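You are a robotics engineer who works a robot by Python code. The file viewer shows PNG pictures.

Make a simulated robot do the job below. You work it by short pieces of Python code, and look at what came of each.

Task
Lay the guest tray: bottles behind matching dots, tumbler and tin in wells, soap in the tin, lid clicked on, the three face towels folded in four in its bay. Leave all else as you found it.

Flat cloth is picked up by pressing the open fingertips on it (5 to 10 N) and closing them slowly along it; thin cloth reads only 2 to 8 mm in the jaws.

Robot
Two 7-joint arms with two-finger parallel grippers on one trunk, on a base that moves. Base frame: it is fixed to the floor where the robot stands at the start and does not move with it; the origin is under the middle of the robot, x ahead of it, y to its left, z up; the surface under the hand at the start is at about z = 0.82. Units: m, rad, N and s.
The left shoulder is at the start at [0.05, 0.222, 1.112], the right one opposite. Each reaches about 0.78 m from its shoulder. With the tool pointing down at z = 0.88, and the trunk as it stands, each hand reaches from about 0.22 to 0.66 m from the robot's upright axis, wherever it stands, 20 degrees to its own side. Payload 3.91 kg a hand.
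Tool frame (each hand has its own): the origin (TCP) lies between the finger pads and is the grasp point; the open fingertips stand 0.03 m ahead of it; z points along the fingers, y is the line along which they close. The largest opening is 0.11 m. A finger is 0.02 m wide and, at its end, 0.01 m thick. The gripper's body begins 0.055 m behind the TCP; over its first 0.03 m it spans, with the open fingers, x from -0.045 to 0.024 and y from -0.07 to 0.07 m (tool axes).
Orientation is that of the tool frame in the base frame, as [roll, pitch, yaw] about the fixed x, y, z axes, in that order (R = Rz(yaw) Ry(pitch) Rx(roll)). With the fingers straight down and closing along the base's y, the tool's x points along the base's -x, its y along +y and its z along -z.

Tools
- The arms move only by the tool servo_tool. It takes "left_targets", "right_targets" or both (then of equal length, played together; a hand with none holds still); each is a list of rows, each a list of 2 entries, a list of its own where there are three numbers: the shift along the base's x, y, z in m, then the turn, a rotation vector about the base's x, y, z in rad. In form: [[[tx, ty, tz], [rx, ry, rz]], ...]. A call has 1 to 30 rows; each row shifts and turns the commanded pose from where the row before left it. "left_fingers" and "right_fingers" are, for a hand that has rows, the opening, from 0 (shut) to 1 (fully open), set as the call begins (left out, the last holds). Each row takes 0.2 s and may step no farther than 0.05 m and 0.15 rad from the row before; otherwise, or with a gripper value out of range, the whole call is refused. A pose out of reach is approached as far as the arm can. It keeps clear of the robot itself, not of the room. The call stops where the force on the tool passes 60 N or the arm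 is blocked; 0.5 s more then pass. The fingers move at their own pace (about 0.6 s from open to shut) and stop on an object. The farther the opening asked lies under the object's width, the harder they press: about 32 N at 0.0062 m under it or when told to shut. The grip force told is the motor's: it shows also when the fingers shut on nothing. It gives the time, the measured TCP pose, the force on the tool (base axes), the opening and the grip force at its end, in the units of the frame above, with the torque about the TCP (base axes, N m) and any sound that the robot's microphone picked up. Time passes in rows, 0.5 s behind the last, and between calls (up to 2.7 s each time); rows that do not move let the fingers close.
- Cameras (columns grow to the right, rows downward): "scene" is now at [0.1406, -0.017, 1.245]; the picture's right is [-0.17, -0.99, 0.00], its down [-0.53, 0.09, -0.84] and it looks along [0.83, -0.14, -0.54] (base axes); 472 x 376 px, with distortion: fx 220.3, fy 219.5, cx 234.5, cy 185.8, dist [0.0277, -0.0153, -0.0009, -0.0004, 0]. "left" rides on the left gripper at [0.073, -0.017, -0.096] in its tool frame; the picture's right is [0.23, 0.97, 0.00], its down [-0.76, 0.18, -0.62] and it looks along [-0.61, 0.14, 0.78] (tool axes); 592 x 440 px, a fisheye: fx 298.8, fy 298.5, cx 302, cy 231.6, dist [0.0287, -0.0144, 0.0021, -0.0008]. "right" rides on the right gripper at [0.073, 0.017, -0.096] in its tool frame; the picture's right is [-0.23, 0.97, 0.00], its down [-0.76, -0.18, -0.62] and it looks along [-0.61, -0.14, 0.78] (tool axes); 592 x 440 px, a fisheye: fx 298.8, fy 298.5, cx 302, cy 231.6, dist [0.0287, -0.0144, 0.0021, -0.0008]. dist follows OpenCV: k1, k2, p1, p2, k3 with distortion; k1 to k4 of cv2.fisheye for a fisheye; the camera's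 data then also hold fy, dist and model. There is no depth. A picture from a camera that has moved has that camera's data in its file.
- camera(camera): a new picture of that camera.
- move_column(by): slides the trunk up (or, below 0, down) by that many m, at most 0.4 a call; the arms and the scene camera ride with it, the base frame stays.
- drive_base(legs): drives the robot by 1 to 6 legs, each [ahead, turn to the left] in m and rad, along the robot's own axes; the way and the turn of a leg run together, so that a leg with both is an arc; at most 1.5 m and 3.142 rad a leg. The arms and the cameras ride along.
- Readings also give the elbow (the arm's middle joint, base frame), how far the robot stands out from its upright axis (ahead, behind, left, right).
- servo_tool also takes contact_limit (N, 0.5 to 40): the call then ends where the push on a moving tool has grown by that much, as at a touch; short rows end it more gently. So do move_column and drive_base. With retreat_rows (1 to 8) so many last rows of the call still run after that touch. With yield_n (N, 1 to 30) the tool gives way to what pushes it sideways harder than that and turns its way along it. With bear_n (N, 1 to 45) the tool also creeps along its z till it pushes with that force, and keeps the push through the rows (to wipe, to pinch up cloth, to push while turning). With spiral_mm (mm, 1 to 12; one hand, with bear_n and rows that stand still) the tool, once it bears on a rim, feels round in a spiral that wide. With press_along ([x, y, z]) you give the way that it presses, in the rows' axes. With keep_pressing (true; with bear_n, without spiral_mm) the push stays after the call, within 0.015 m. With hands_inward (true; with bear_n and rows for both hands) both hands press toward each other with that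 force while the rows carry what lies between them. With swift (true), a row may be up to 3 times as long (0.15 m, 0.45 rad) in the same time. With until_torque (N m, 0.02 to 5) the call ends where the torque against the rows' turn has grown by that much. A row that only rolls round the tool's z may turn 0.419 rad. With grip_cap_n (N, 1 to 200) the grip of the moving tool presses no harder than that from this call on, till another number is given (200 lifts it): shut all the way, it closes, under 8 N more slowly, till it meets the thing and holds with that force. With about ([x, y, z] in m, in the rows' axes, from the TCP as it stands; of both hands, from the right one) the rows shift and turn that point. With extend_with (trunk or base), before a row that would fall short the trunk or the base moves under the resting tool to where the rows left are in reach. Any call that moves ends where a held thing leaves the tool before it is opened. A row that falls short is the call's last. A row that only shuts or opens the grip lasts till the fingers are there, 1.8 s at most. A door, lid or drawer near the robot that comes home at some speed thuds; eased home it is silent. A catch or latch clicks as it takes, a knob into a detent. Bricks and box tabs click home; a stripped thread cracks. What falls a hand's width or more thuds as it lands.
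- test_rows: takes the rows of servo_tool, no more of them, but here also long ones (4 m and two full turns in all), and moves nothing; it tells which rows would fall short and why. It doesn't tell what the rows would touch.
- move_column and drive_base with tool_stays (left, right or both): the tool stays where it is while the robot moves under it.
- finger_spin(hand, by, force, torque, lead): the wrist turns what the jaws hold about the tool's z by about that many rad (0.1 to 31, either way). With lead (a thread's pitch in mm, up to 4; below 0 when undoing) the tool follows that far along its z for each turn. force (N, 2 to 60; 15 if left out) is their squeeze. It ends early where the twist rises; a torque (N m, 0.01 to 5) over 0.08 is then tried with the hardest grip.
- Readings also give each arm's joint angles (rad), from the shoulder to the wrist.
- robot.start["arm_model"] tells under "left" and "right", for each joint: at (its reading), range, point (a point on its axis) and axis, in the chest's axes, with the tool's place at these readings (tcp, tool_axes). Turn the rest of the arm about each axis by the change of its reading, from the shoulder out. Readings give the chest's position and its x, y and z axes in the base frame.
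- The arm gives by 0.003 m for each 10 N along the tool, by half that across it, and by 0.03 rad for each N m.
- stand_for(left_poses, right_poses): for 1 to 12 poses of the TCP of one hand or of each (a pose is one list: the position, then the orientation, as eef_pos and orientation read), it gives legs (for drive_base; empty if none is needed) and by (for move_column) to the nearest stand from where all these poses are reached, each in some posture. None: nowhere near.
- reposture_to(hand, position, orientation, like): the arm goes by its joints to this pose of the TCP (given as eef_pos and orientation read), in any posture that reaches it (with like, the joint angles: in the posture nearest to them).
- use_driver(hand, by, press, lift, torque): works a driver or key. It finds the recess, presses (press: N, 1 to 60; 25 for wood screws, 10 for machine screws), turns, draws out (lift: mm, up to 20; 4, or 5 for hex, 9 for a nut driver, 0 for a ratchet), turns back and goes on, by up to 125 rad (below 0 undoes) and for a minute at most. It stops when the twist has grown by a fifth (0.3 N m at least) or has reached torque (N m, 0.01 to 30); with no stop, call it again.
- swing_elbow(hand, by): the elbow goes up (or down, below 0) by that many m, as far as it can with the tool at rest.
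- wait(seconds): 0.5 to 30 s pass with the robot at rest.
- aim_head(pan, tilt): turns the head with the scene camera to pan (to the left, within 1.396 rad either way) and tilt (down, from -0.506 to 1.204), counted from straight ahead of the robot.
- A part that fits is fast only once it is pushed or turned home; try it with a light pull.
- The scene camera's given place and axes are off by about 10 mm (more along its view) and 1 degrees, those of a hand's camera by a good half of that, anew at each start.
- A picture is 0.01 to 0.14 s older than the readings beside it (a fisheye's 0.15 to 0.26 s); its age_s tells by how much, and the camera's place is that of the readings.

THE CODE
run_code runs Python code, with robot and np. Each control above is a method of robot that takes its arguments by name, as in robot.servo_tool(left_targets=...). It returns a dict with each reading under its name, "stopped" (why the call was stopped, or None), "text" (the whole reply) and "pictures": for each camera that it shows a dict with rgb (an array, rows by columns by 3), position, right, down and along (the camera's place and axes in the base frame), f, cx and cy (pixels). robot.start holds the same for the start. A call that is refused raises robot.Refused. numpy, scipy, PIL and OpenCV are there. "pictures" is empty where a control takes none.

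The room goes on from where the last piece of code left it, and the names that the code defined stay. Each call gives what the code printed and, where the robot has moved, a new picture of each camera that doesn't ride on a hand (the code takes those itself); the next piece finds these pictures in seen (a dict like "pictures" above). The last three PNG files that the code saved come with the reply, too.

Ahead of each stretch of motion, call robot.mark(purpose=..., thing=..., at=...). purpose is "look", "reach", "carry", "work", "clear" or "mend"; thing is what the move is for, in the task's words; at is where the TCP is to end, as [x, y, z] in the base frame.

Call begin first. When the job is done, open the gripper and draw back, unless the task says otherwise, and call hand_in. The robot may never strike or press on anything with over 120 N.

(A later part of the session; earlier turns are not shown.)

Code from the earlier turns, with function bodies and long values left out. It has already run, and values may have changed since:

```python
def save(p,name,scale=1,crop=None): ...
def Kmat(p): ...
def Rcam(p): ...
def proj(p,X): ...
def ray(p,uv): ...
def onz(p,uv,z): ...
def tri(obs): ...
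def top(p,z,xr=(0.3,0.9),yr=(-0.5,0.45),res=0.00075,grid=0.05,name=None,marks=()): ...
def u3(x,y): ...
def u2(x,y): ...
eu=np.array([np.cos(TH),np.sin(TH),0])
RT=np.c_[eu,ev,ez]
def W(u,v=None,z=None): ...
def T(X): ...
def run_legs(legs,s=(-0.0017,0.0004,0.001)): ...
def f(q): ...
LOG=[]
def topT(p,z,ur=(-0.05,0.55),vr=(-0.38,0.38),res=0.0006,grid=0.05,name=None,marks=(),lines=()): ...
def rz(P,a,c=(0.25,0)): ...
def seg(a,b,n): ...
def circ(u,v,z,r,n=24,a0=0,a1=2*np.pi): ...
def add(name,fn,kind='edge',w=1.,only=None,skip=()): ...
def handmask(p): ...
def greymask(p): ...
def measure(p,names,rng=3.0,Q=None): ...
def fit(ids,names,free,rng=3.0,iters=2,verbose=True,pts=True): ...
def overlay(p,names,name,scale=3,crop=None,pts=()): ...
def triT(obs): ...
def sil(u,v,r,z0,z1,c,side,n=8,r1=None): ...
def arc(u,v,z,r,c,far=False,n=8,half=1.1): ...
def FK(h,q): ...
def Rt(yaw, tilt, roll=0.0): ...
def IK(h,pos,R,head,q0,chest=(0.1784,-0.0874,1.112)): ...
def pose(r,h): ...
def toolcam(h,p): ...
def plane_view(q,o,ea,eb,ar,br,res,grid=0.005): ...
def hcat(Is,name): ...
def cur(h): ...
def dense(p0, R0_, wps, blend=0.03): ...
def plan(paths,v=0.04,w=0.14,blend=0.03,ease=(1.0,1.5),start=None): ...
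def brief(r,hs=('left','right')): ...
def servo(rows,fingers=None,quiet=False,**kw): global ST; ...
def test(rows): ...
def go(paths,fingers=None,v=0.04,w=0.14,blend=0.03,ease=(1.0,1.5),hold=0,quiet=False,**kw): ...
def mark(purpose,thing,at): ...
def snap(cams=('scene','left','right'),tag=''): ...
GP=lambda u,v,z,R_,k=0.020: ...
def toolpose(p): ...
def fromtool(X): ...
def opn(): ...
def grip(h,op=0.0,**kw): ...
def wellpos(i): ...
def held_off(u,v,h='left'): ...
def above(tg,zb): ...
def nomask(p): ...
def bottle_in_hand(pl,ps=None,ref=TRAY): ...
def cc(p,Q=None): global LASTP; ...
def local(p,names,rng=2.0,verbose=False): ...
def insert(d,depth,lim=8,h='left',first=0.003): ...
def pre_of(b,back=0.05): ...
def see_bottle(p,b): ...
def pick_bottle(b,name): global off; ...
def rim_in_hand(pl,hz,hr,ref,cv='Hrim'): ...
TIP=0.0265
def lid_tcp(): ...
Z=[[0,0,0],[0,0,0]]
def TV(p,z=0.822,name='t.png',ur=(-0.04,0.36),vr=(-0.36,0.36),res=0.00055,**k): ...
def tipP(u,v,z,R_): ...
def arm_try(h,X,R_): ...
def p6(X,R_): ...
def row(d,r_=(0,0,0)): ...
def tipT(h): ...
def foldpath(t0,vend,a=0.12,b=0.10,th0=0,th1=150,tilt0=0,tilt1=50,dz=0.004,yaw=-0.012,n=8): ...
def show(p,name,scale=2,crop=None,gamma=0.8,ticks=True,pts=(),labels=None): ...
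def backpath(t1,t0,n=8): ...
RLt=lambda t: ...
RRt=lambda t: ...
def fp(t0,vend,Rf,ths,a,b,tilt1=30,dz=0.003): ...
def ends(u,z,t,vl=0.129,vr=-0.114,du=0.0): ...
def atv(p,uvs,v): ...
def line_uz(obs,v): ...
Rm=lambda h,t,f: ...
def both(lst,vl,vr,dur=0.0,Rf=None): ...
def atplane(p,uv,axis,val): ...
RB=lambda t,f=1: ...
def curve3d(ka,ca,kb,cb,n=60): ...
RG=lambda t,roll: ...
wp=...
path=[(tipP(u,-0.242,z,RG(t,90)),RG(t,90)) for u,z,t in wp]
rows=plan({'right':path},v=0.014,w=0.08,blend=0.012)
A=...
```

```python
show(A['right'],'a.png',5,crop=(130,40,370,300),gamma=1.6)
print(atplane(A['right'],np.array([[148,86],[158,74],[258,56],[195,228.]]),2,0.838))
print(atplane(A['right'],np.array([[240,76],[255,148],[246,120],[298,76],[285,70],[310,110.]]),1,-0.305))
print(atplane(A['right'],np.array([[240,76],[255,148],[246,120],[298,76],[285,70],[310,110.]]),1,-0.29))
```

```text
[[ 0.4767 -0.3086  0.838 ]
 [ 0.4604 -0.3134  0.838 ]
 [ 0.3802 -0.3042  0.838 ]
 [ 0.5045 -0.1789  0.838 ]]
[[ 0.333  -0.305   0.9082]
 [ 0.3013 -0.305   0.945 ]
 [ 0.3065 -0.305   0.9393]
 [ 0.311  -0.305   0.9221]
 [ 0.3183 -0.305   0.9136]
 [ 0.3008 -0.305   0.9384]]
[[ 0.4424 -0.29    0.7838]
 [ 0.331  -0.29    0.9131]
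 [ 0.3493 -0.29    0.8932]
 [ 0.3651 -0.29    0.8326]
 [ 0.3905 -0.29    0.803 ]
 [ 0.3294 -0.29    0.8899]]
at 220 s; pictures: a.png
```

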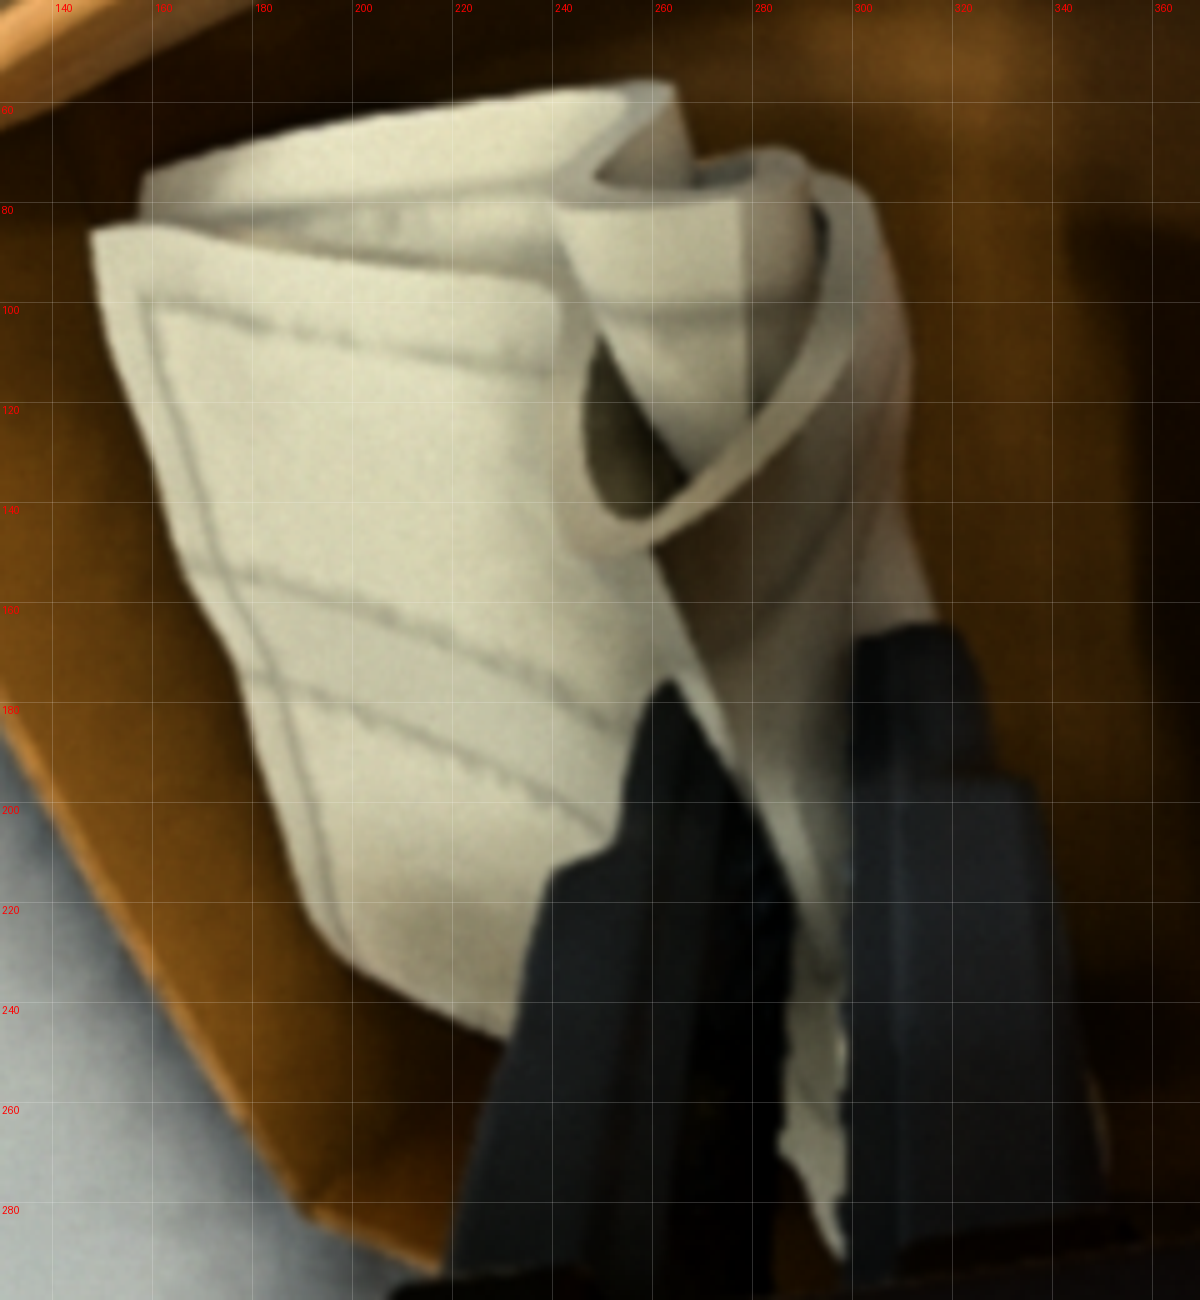

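```python
R_=RG(15,90); P=tipP(0.359,-0.242,0.847,R_)
r=go({'right':[(P,R_)]},v=0.01,w=0.09); print(tipT('right'))
mark('clear','cream face towel',P)
r=servo({'right':[row([0.002,0,0.001]),Z]},{'right':0.044}); print(tipT('right'))
A=snap(['scene','right'],'mend7'); show(A['right'],'a.png',2,gamma=1.1); show(A['scene'],'b.png',8,crop=(260,40,370,140))
```

```text
right T [ 0.3526 -0.2412  0.8759] z [ 0.27  -0.002 -0.963] y [-0.963  0.009 -0.27 ] F [2.  0.1 6.6] tq [-0.07  0.14 -0.07] open 0.0086 28.1 q [ 1.36  1.44 -1.51  1.42 -1.72  1.18  2.12]
t 221.2 chest z 1.1128 | right joints allow a turn about the tool's z of: [0.873, -5.061]
[ 0.3598 -0.2413  0.8504]
right T [ 0.354  -0.2422  0.8727] z [ 0.262 -0.003 -0.965] y [-0.965  0.018 -0.262] F [ 0.3 -0.5  0.9] tq [-0.02  0.41 -0.08] open 0.0437 0.0 q [ 1.35  1.43 -1.51  1.41 -1.71  1.19  2.12]
t 221.6 chest z 1.1126 | right joints allow a turn about the tool's z of: [0.873, -5.061]
[ 0.361  -0.2423  0.8471]
pics {'scene': 131, 'right': 132}
at 222 s; pictures: scene, a.png, b.png
```

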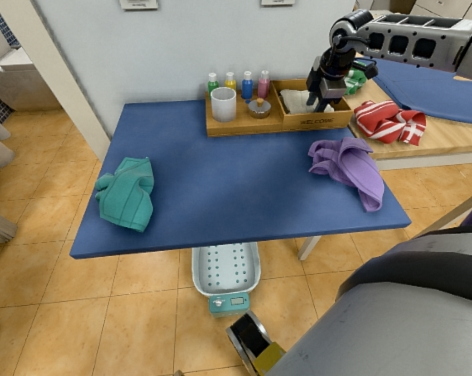

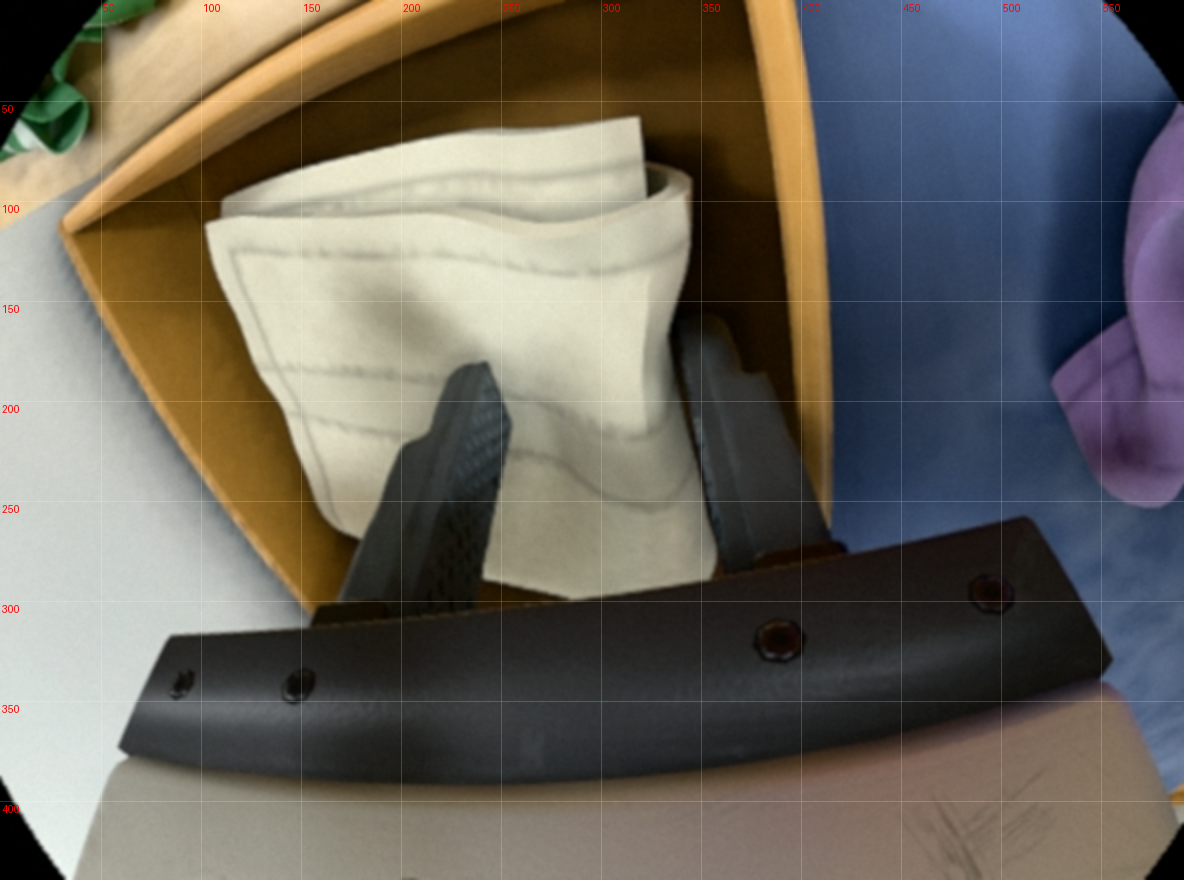

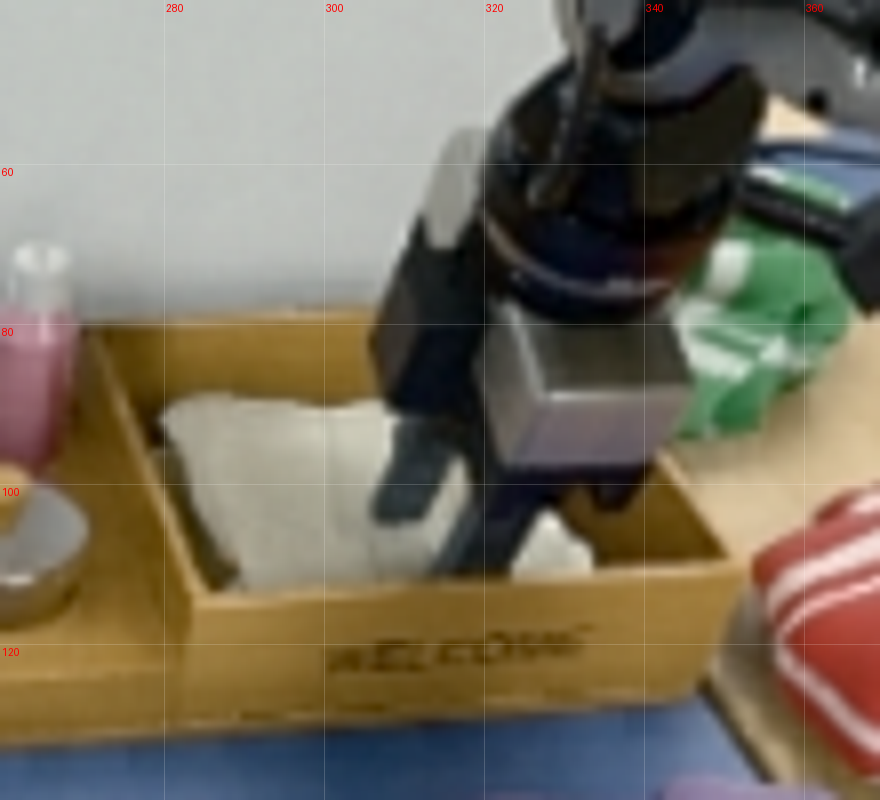

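```python
p_,R_=cur('right')
R2=RG(12,80); P2=tipP(0.30,-0.242,0.965,R2)
mark('clear','cream face towel',P2)
r=go({'right':[(p_-0.05*R_[:,2]+0.001*eu,R_),(P2,R2)]},v=0.025,ease=(2.5,1.5)); print(tipT('right'))
A=snap(['scene','right'],'mend8'); show(A['right'],'a.png',2,gamma=1.1); show(A['scene'],'b.png',6,crop=(260,40,420,220))
```

```text
right T [ 0.2935 -0.2422  0.9918] z [ 0.213 -0.002 -0.977] y [-0.964 -0.166 -0.21 ] F [-1.2 -1.  -1.4] tq [ 0.19  0.01 -0.05] open 0.0437 0.1 q [ 1.52  1.58 -1.31  1.66 -1.67  1.61  2.  ]
t 223.7 chest z 1.1127 | right joints allow a turn about the tool's z of: [0.873, -4.887]
[ 0.2992 -0.2422  0.9659]
pics {'scene': 133, 'right': 134}
at 224 s; pictures: scene, a.png, b.png
```

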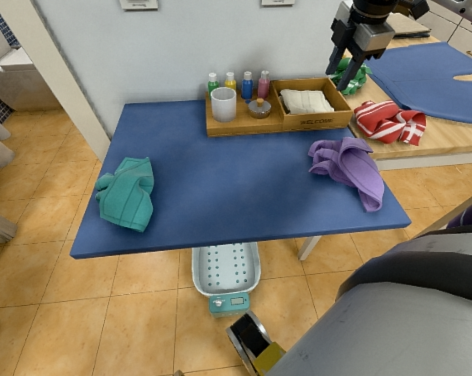

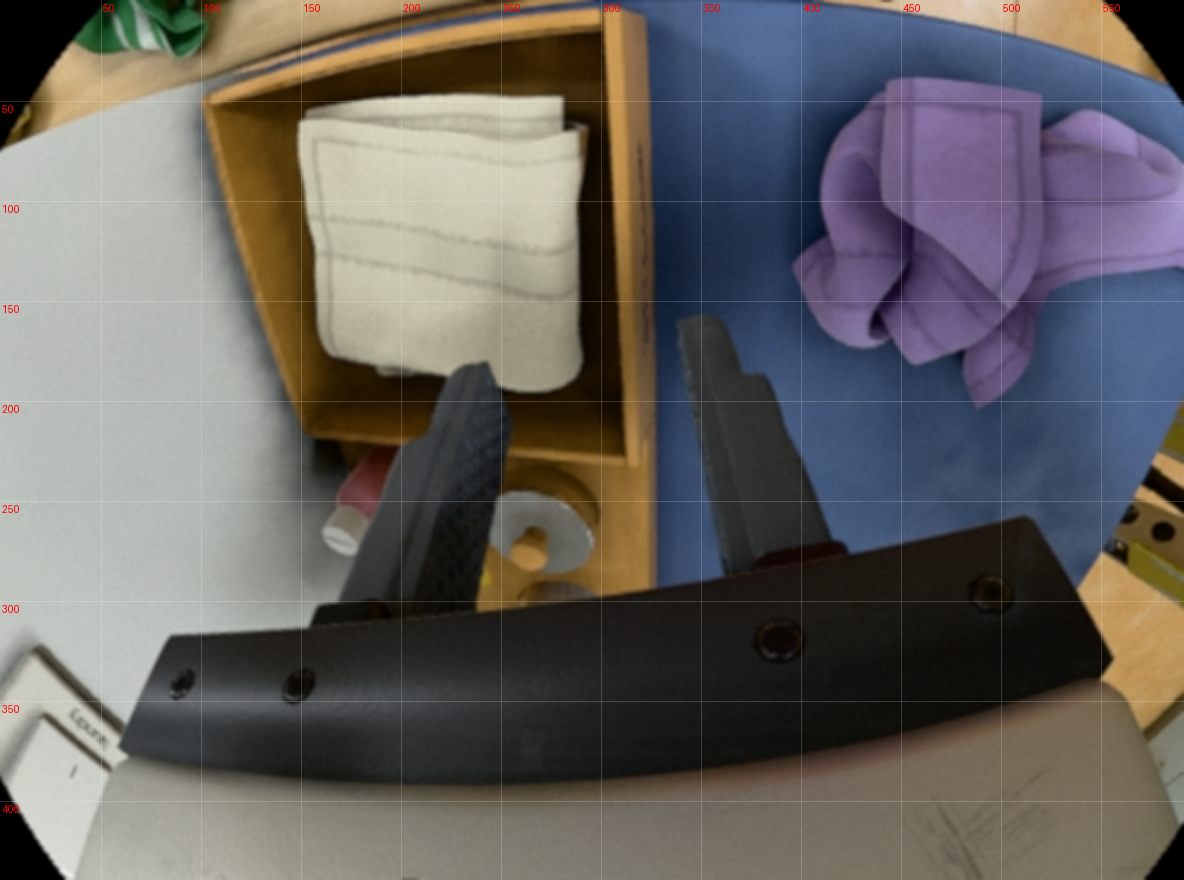

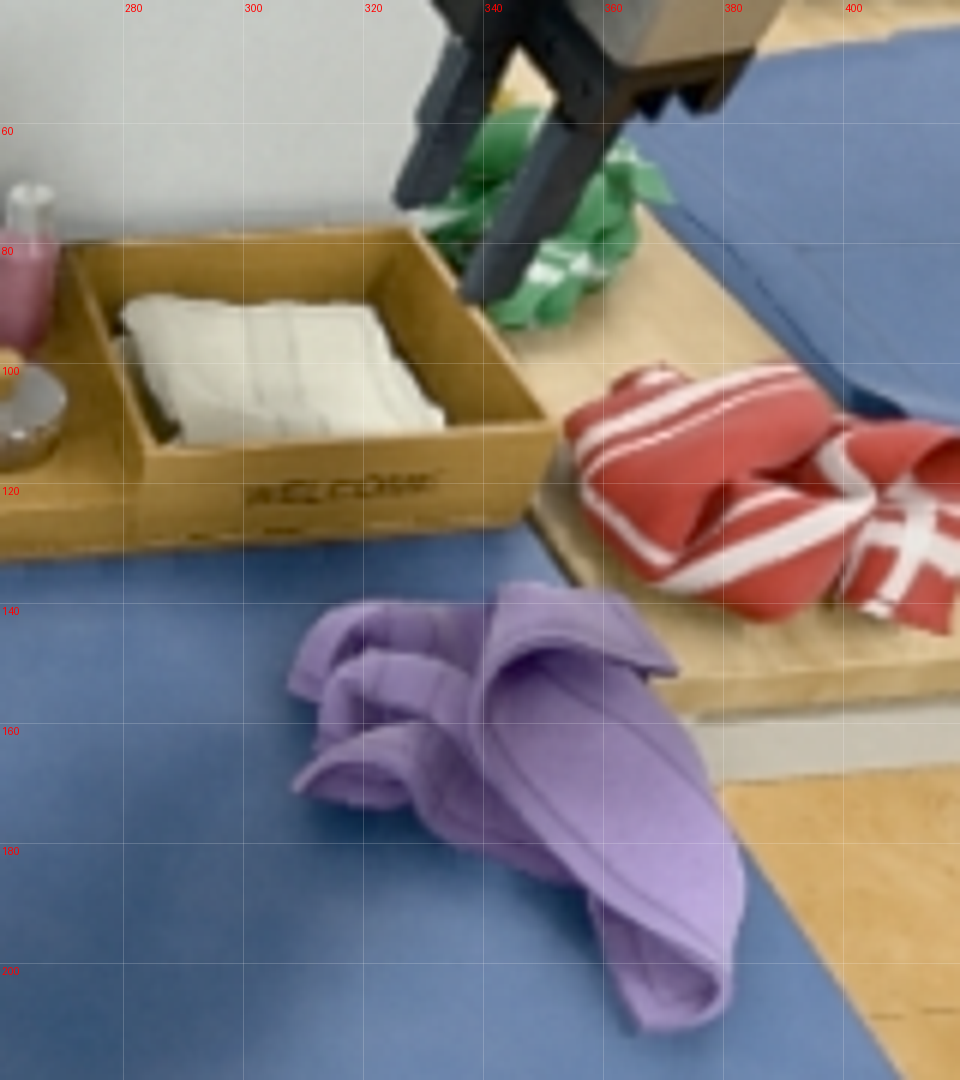

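```python
TV(A['right'],0.848,'a.png',ur=(0.29,0.51),vr=(-0.36,-0.13),res=0.0003)
ims=[]
for i in (6,9,35,94,106,134):
    p=LOG[i]; q=cc(p); c=proj(q,W(np.array([[0.15,-0.255,0.84]])))[0]; print(i,p['cam'],T(q['position']).round(3),c.round())
show(LOG[134],'b.png',5,crop=(380,20,592,220),gamma=1.0)
show(LOG[9],'c.png',2)
```

```text
6 right [-0.004 -0.275  1.107] [415. 149.]
9 right [ 0.097 -0.119  1.107] [178. 124.]
35 left [ 0.13  -0.155  1.043] [435.  92.]
94 right [ 0.293 -0.096  1.035] [517. 183.]
106 right [ 0.248 -0.13   1.126] [114. 240.]
134 right [ 0.266 -0.315  1.084] [507. 117.]
at 224 s; pictures: a.png, b.png, c.png
```

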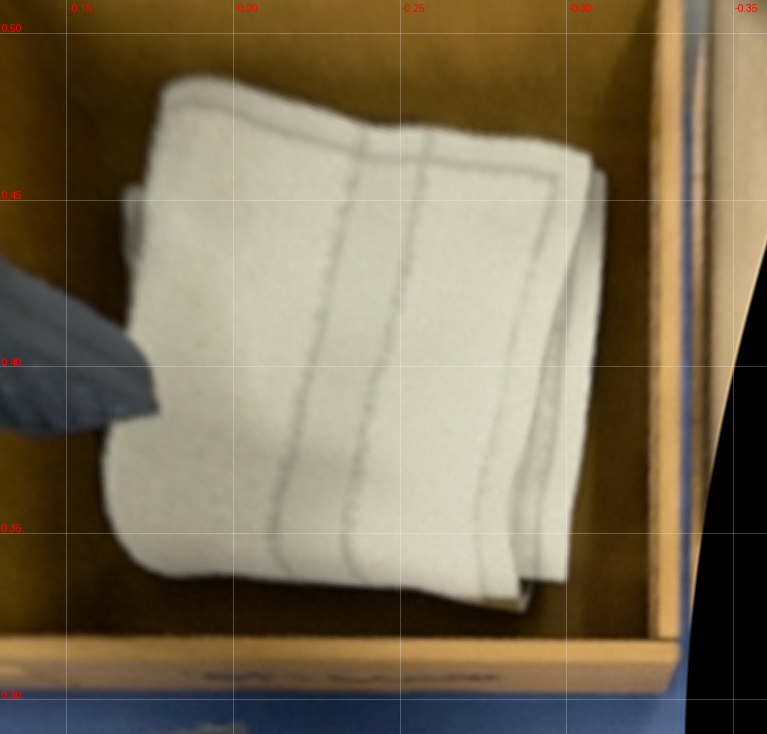

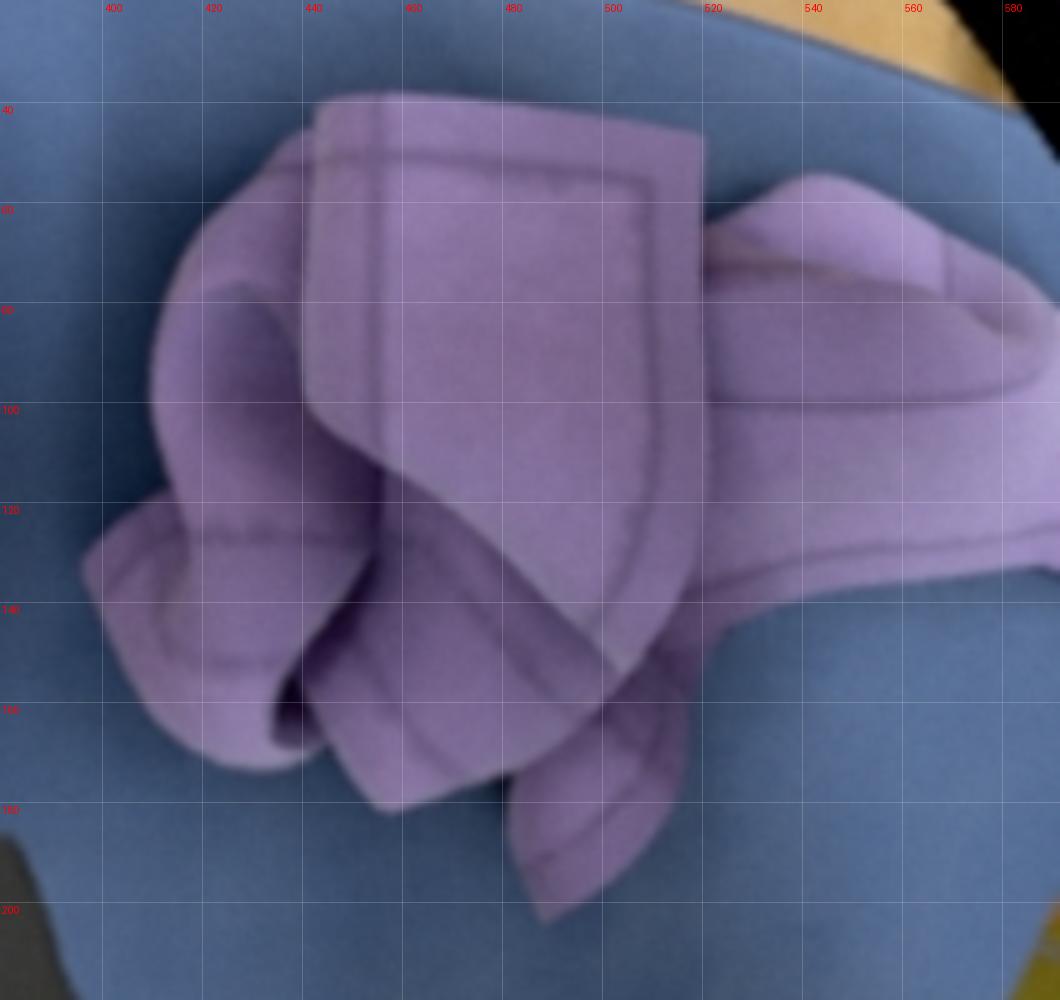

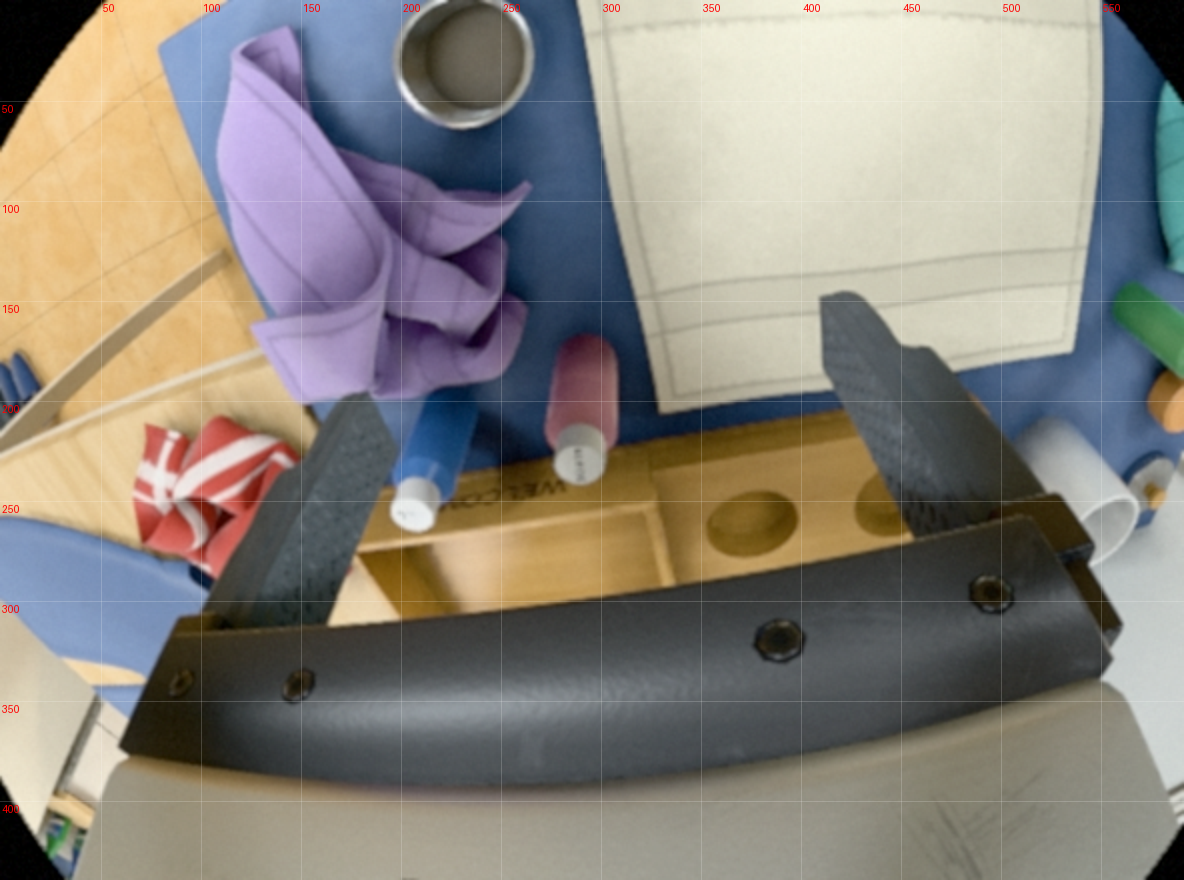

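```python
def crop_around(i,X,rad,size=640,gamma=1.0):
    p=LOG[i]; q=cc(p); c=proj(q,W(np.array([X],float)))[0]; d=np.linalg.norm(W(*X)-q['position']); r_=int(rad/d*q['f'])
    H,Wd=p['rgb'].shape[:2]
    x0,y0=max(0,int(c[0]-r_)),max(0,int(c[1]-r_)); x1,y1=min(Wd,int(c[0]+r_)),min(H,int(c[1]+r_))
    return show(p,None,size/(2*r_),crop=(x0,y0,x1,y1),gamma=gamma)
X0=(0.15,-0.255,0.845)
hcat([crop_around(6,X0,0.14,800),crop_around(9,X0,0.14,800)],'a.png')
hcat([crop_around(35,X0,0.14,800),crop_around(94,X0,0.14,800)],'b.png')
hcat([crop_around(106,X0,0.14,800),crop_around(57,X0,0.15,800)],'c.png')
```

```text
at 224 s; pictures: a.png, b.png, c.png
```

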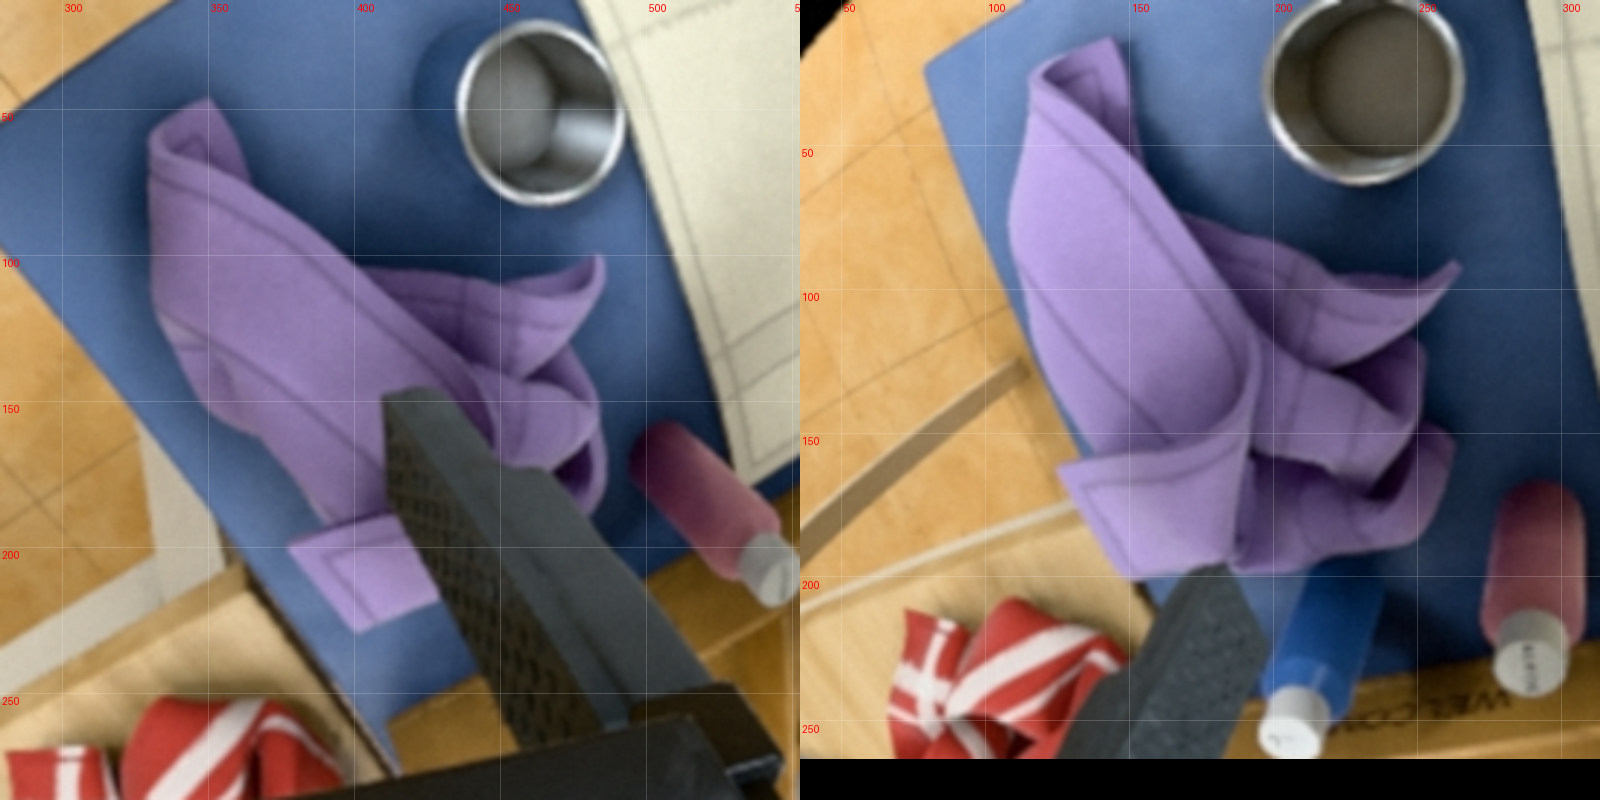

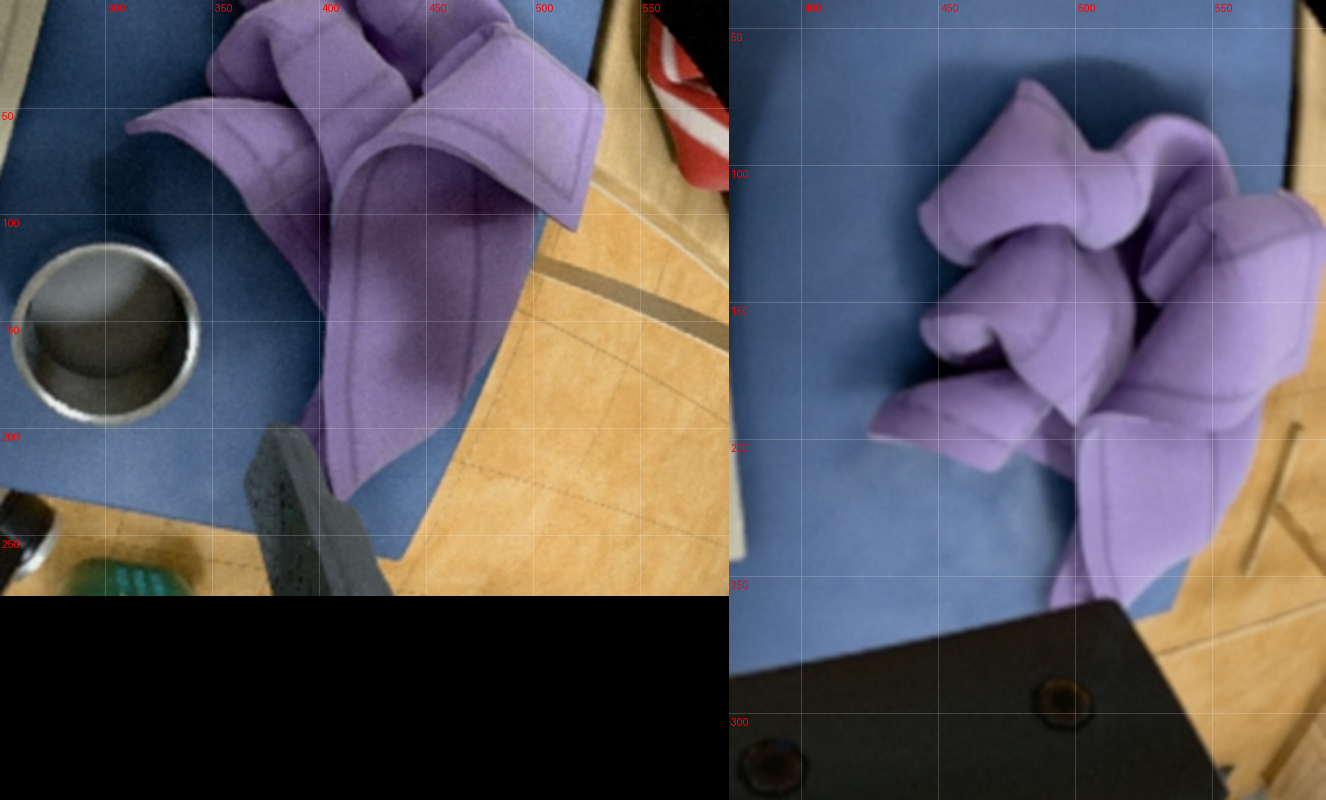

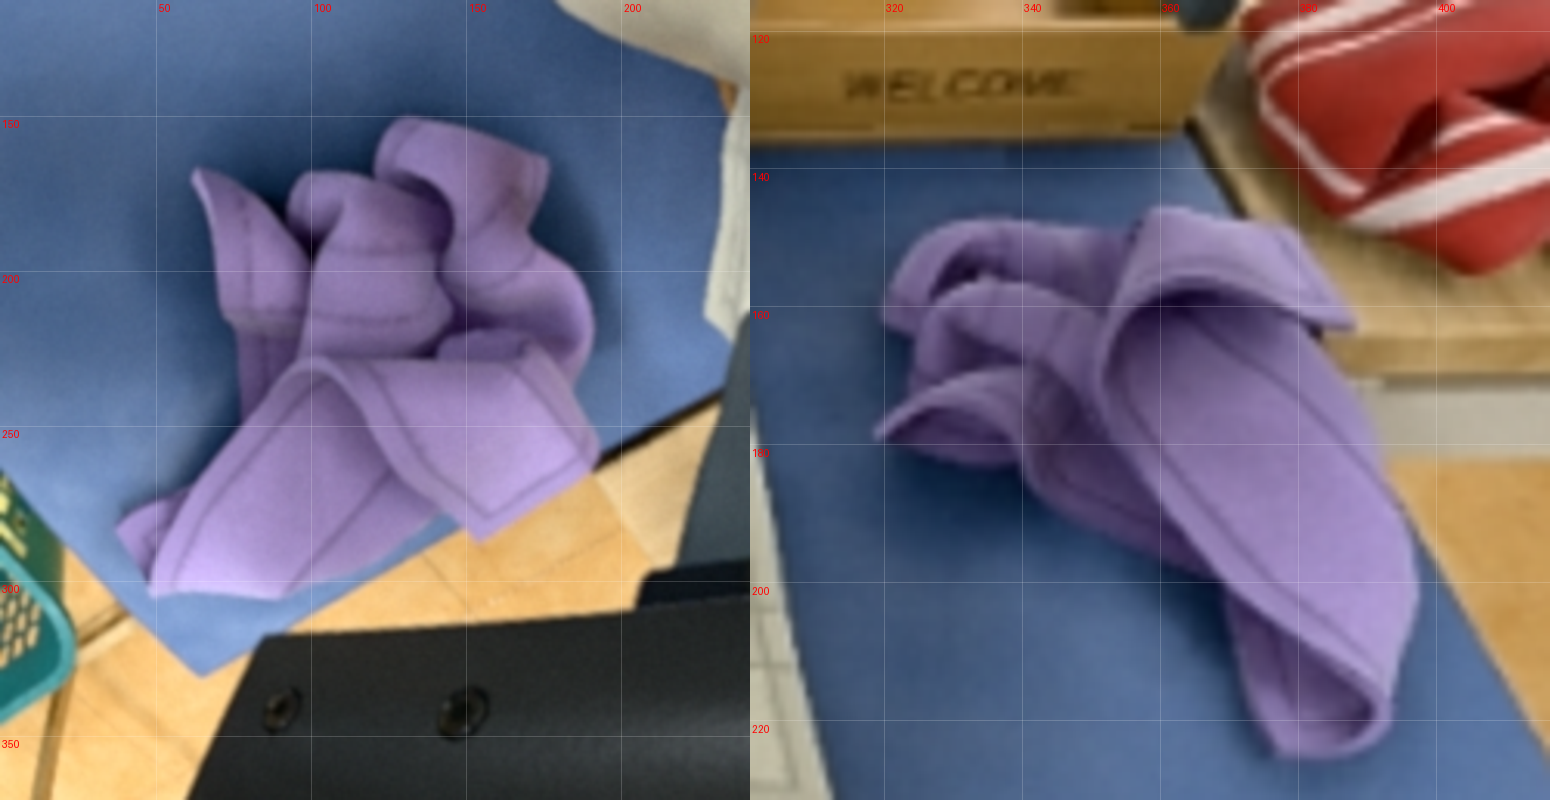

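```python
print('A',triT([(6,(377.5,199.5)),(9,(125.5,161.5)),(35,(520,107.5)),(106,(154,287.5)),(134,(520.5,46.5))]))
print('B',triT([(6,(350.5,46)),(9,(145,13.5)),(106,(36.5,282))]))
print('C',triT([(6,(484,100)),(9,(265,91)),(35,(309,60)),(106,(62,166.5)),(134,(488,203.5)),(94,(424,197))]))
print('D',triT([(94,(481,68)),(106,(176.5,163)),(134,(396,134))]))
show(LOG[6],'a.png',9,crop=(315,35,415,135),gamma=0.9); show(LOG[9],'b.png',9,crop=(95,0,195,100),gamma=0.9); show(LOG[106],'c.png',7,crop=(25,215,200,315),gamma=0.9)
```

```text
A (array([ 0.1619, -0.3135,  0.8656]), [[-0.7, 0.3], [-0.5, 0.1], [0.7, 2.4], [0.4, -0.6], [-1.9, 2.2]])
B (array([ 0.0344, -0.2522,  0.8286]), [[0.7, 0.5], [-0.2, -1.4], [0.7, -0.1]])
C (array([ 0.1457, -0.165 ,  0.8344]), [[-0.8, -0.4], [0.5, 0.2], [0.1, -0.1], [1.3, 0.1], [-1.8, -0.4], [-0.3, 3.5]])
D (array([ 0.2454, -0.2218,  0.8231]), [[0.1, 3.4], [0.4, -0.4], [-2.2, -0.7]])
at 224 s; pictures: a.png, b.png, c.png
```

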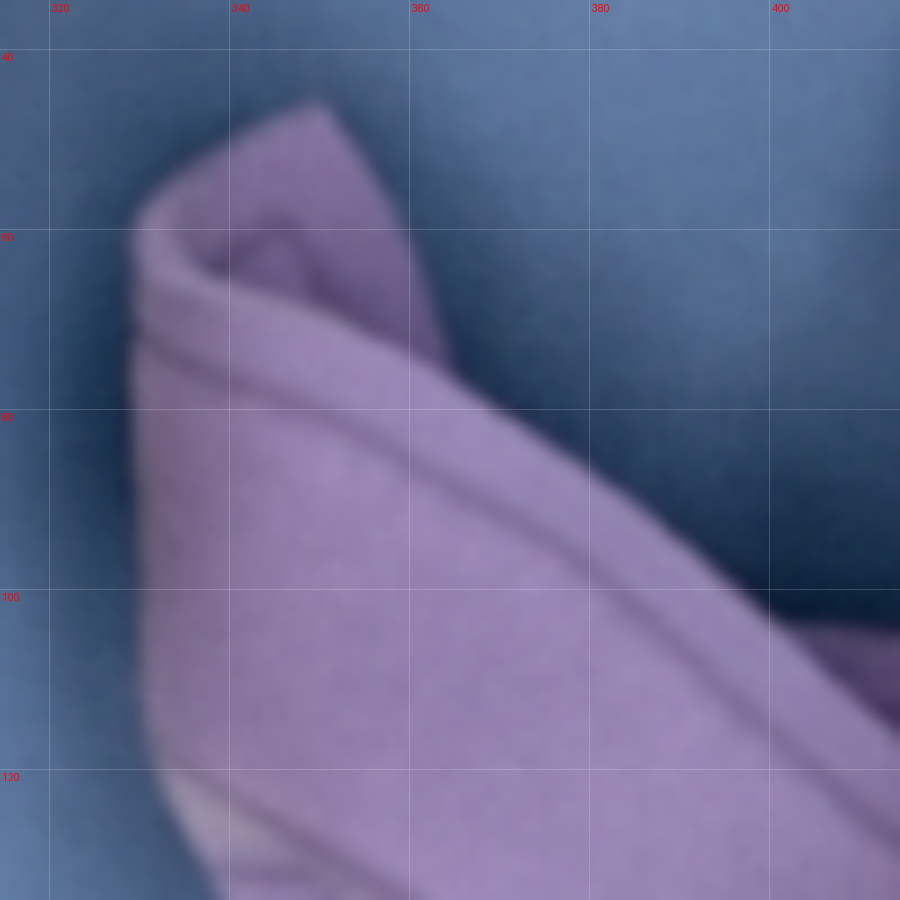

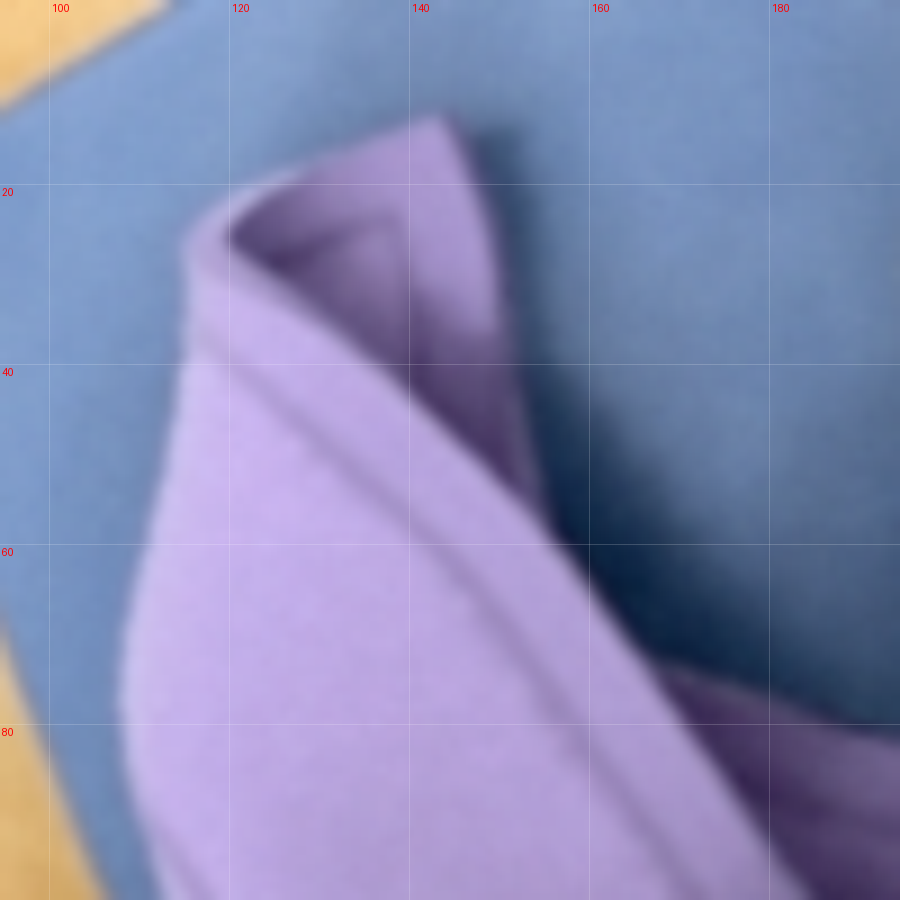

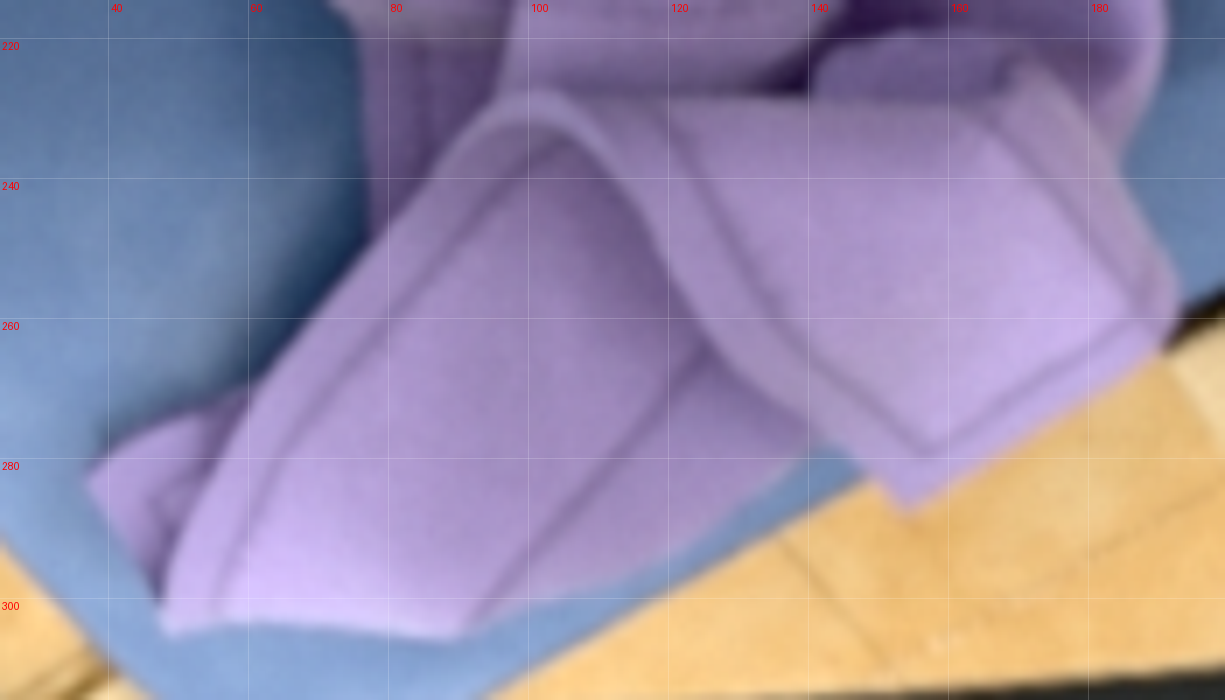

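```python
from scipy.optimize import least_squares
from scipy.interpolate import CubicSpline
def fitcurve(P0,obs,fixed=(),L=None,sm=30.):
    P0=np.array(P0,float); n=len(P0); free=[i for i in range(n) if i not in fixed]
    Q={k:cc(LOG[k]) for k in obs}; tt=np.linspace(0,n-1,200)
    def mk(x):
        P=P0.copy(); P[free]=x.reshape(-1,3); return P,CubicSpline(np.arange(n),P)(tt)
    def res(x):
        P,C=mk(x); out=[]
        for k,uv in obs.items():
            c=proj(Q[k],W(C)); a=c[:-1]; d=c[1:]-a
            for p in np.array(uv,float):
                t=np.clip(((p-a)*d).sum(1)/(d*d).sum(1),0,1); out.append(np.linalg.norm(a+t[:,None]*d-p,axis=1).min())
        s=np.linalg.norm(np.diff(P,axis=0),axis=1); out+=list(300*(s-(s.mean() if L is None else L/(n-1))))
        out+=list((sm*np.diff(P,2,axis=0)).ravel())
        return np.array(out)
    r=least_squares(res,P0[free].ravel(),x_scale=0.01,loss='soft_l1'); P,C=mk(r.x)
    m=sum(len(v) for v in obs.values()); print('rms px',np.sqrt((res(r.x)[:m]**2).mean()).round(2),'len',np.linalg.norm(np.diff(C,axis=0),axis=1).sum().round(3))
    return P,C
pA=np.array([0.1619,-0.3135,0.8656]); pB=np.array([0.0344,-0.2522,0.8286])
P0=[pB,(0.03,-0.272,0.832),(0.035,-0.285,0.85),(0.055,-0.275,0.865),(0.075,-0.262,0.868),(0.1,-0.25,0.87),(0.12,-0.24,0.872),(0.145,-0.235,0.88),(0.16,-0.245,0.895),(0.163,-0.27,0.895),(0.162,-0.293,0.882),pA]
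obs={6:[(340,50),(332,57),(333,63),(345,67),(360,74),(380,87),(400,102),(420,121),(435,135),(395,193),(410,188)],
     9:[(130,18),(119,23),(118,27),(130,34),(145,47),(160,64),(175,86),(188,110),(194,128),(191,143),(180,152),(160,156),(140,159)],
     106:[(43,294),(48,302),(50,291),(60,273),(70,259),(85,243),(100,230),(110,237),(120,255),(130,270),(143,278)],
     35:[(409,230),(403,200),(403,150),(405,110),(412,84),(425,71),(445,67),(470,74),(495,92)],
     134:[(520,70),(521,100),(519,130),(510,146)]}
P,C=fitcurve(P0,obs,fixed=(0,11),L=0.27); print(P.round(3))
hcat([show(LOG[6],None,4,crop=(315,35,500,230),pts=C[::6]),show(LOG[9],None,4,crop=(95,0,280,200),pts=C[::6])],'a.png')
hcat([show(LOG[106],None,4,crop=(25,140,200,315),pts=C[::6]),show(LOG[133],None,7,crop=(300,125,400,220),pts=C[::6])],'b.png')
```

```text
rms px 1.04 len 0.307
[[ 0.034 -0.252  0.829]
 [ 0.035 -0.276  0.837]
 [ 0.045 -0.292  0.852]
 [ 0.042 -0.271  0.853]
 [ 0.069 -0.255  0.844]
 [ 0.096 -0.245  0.844]
 [ 0.124 -0.238  0.846]
 [ 0.148 -0.23   0.858]
 [ 0.163 -0.237  0.88 ]
 [ 0.161 -0.261  0.888]
 [ 0.161 -0.286  0.877]
 [ 0.162 -0.314  0.866]]
at 224 s; pictures: a.png, b.png
```

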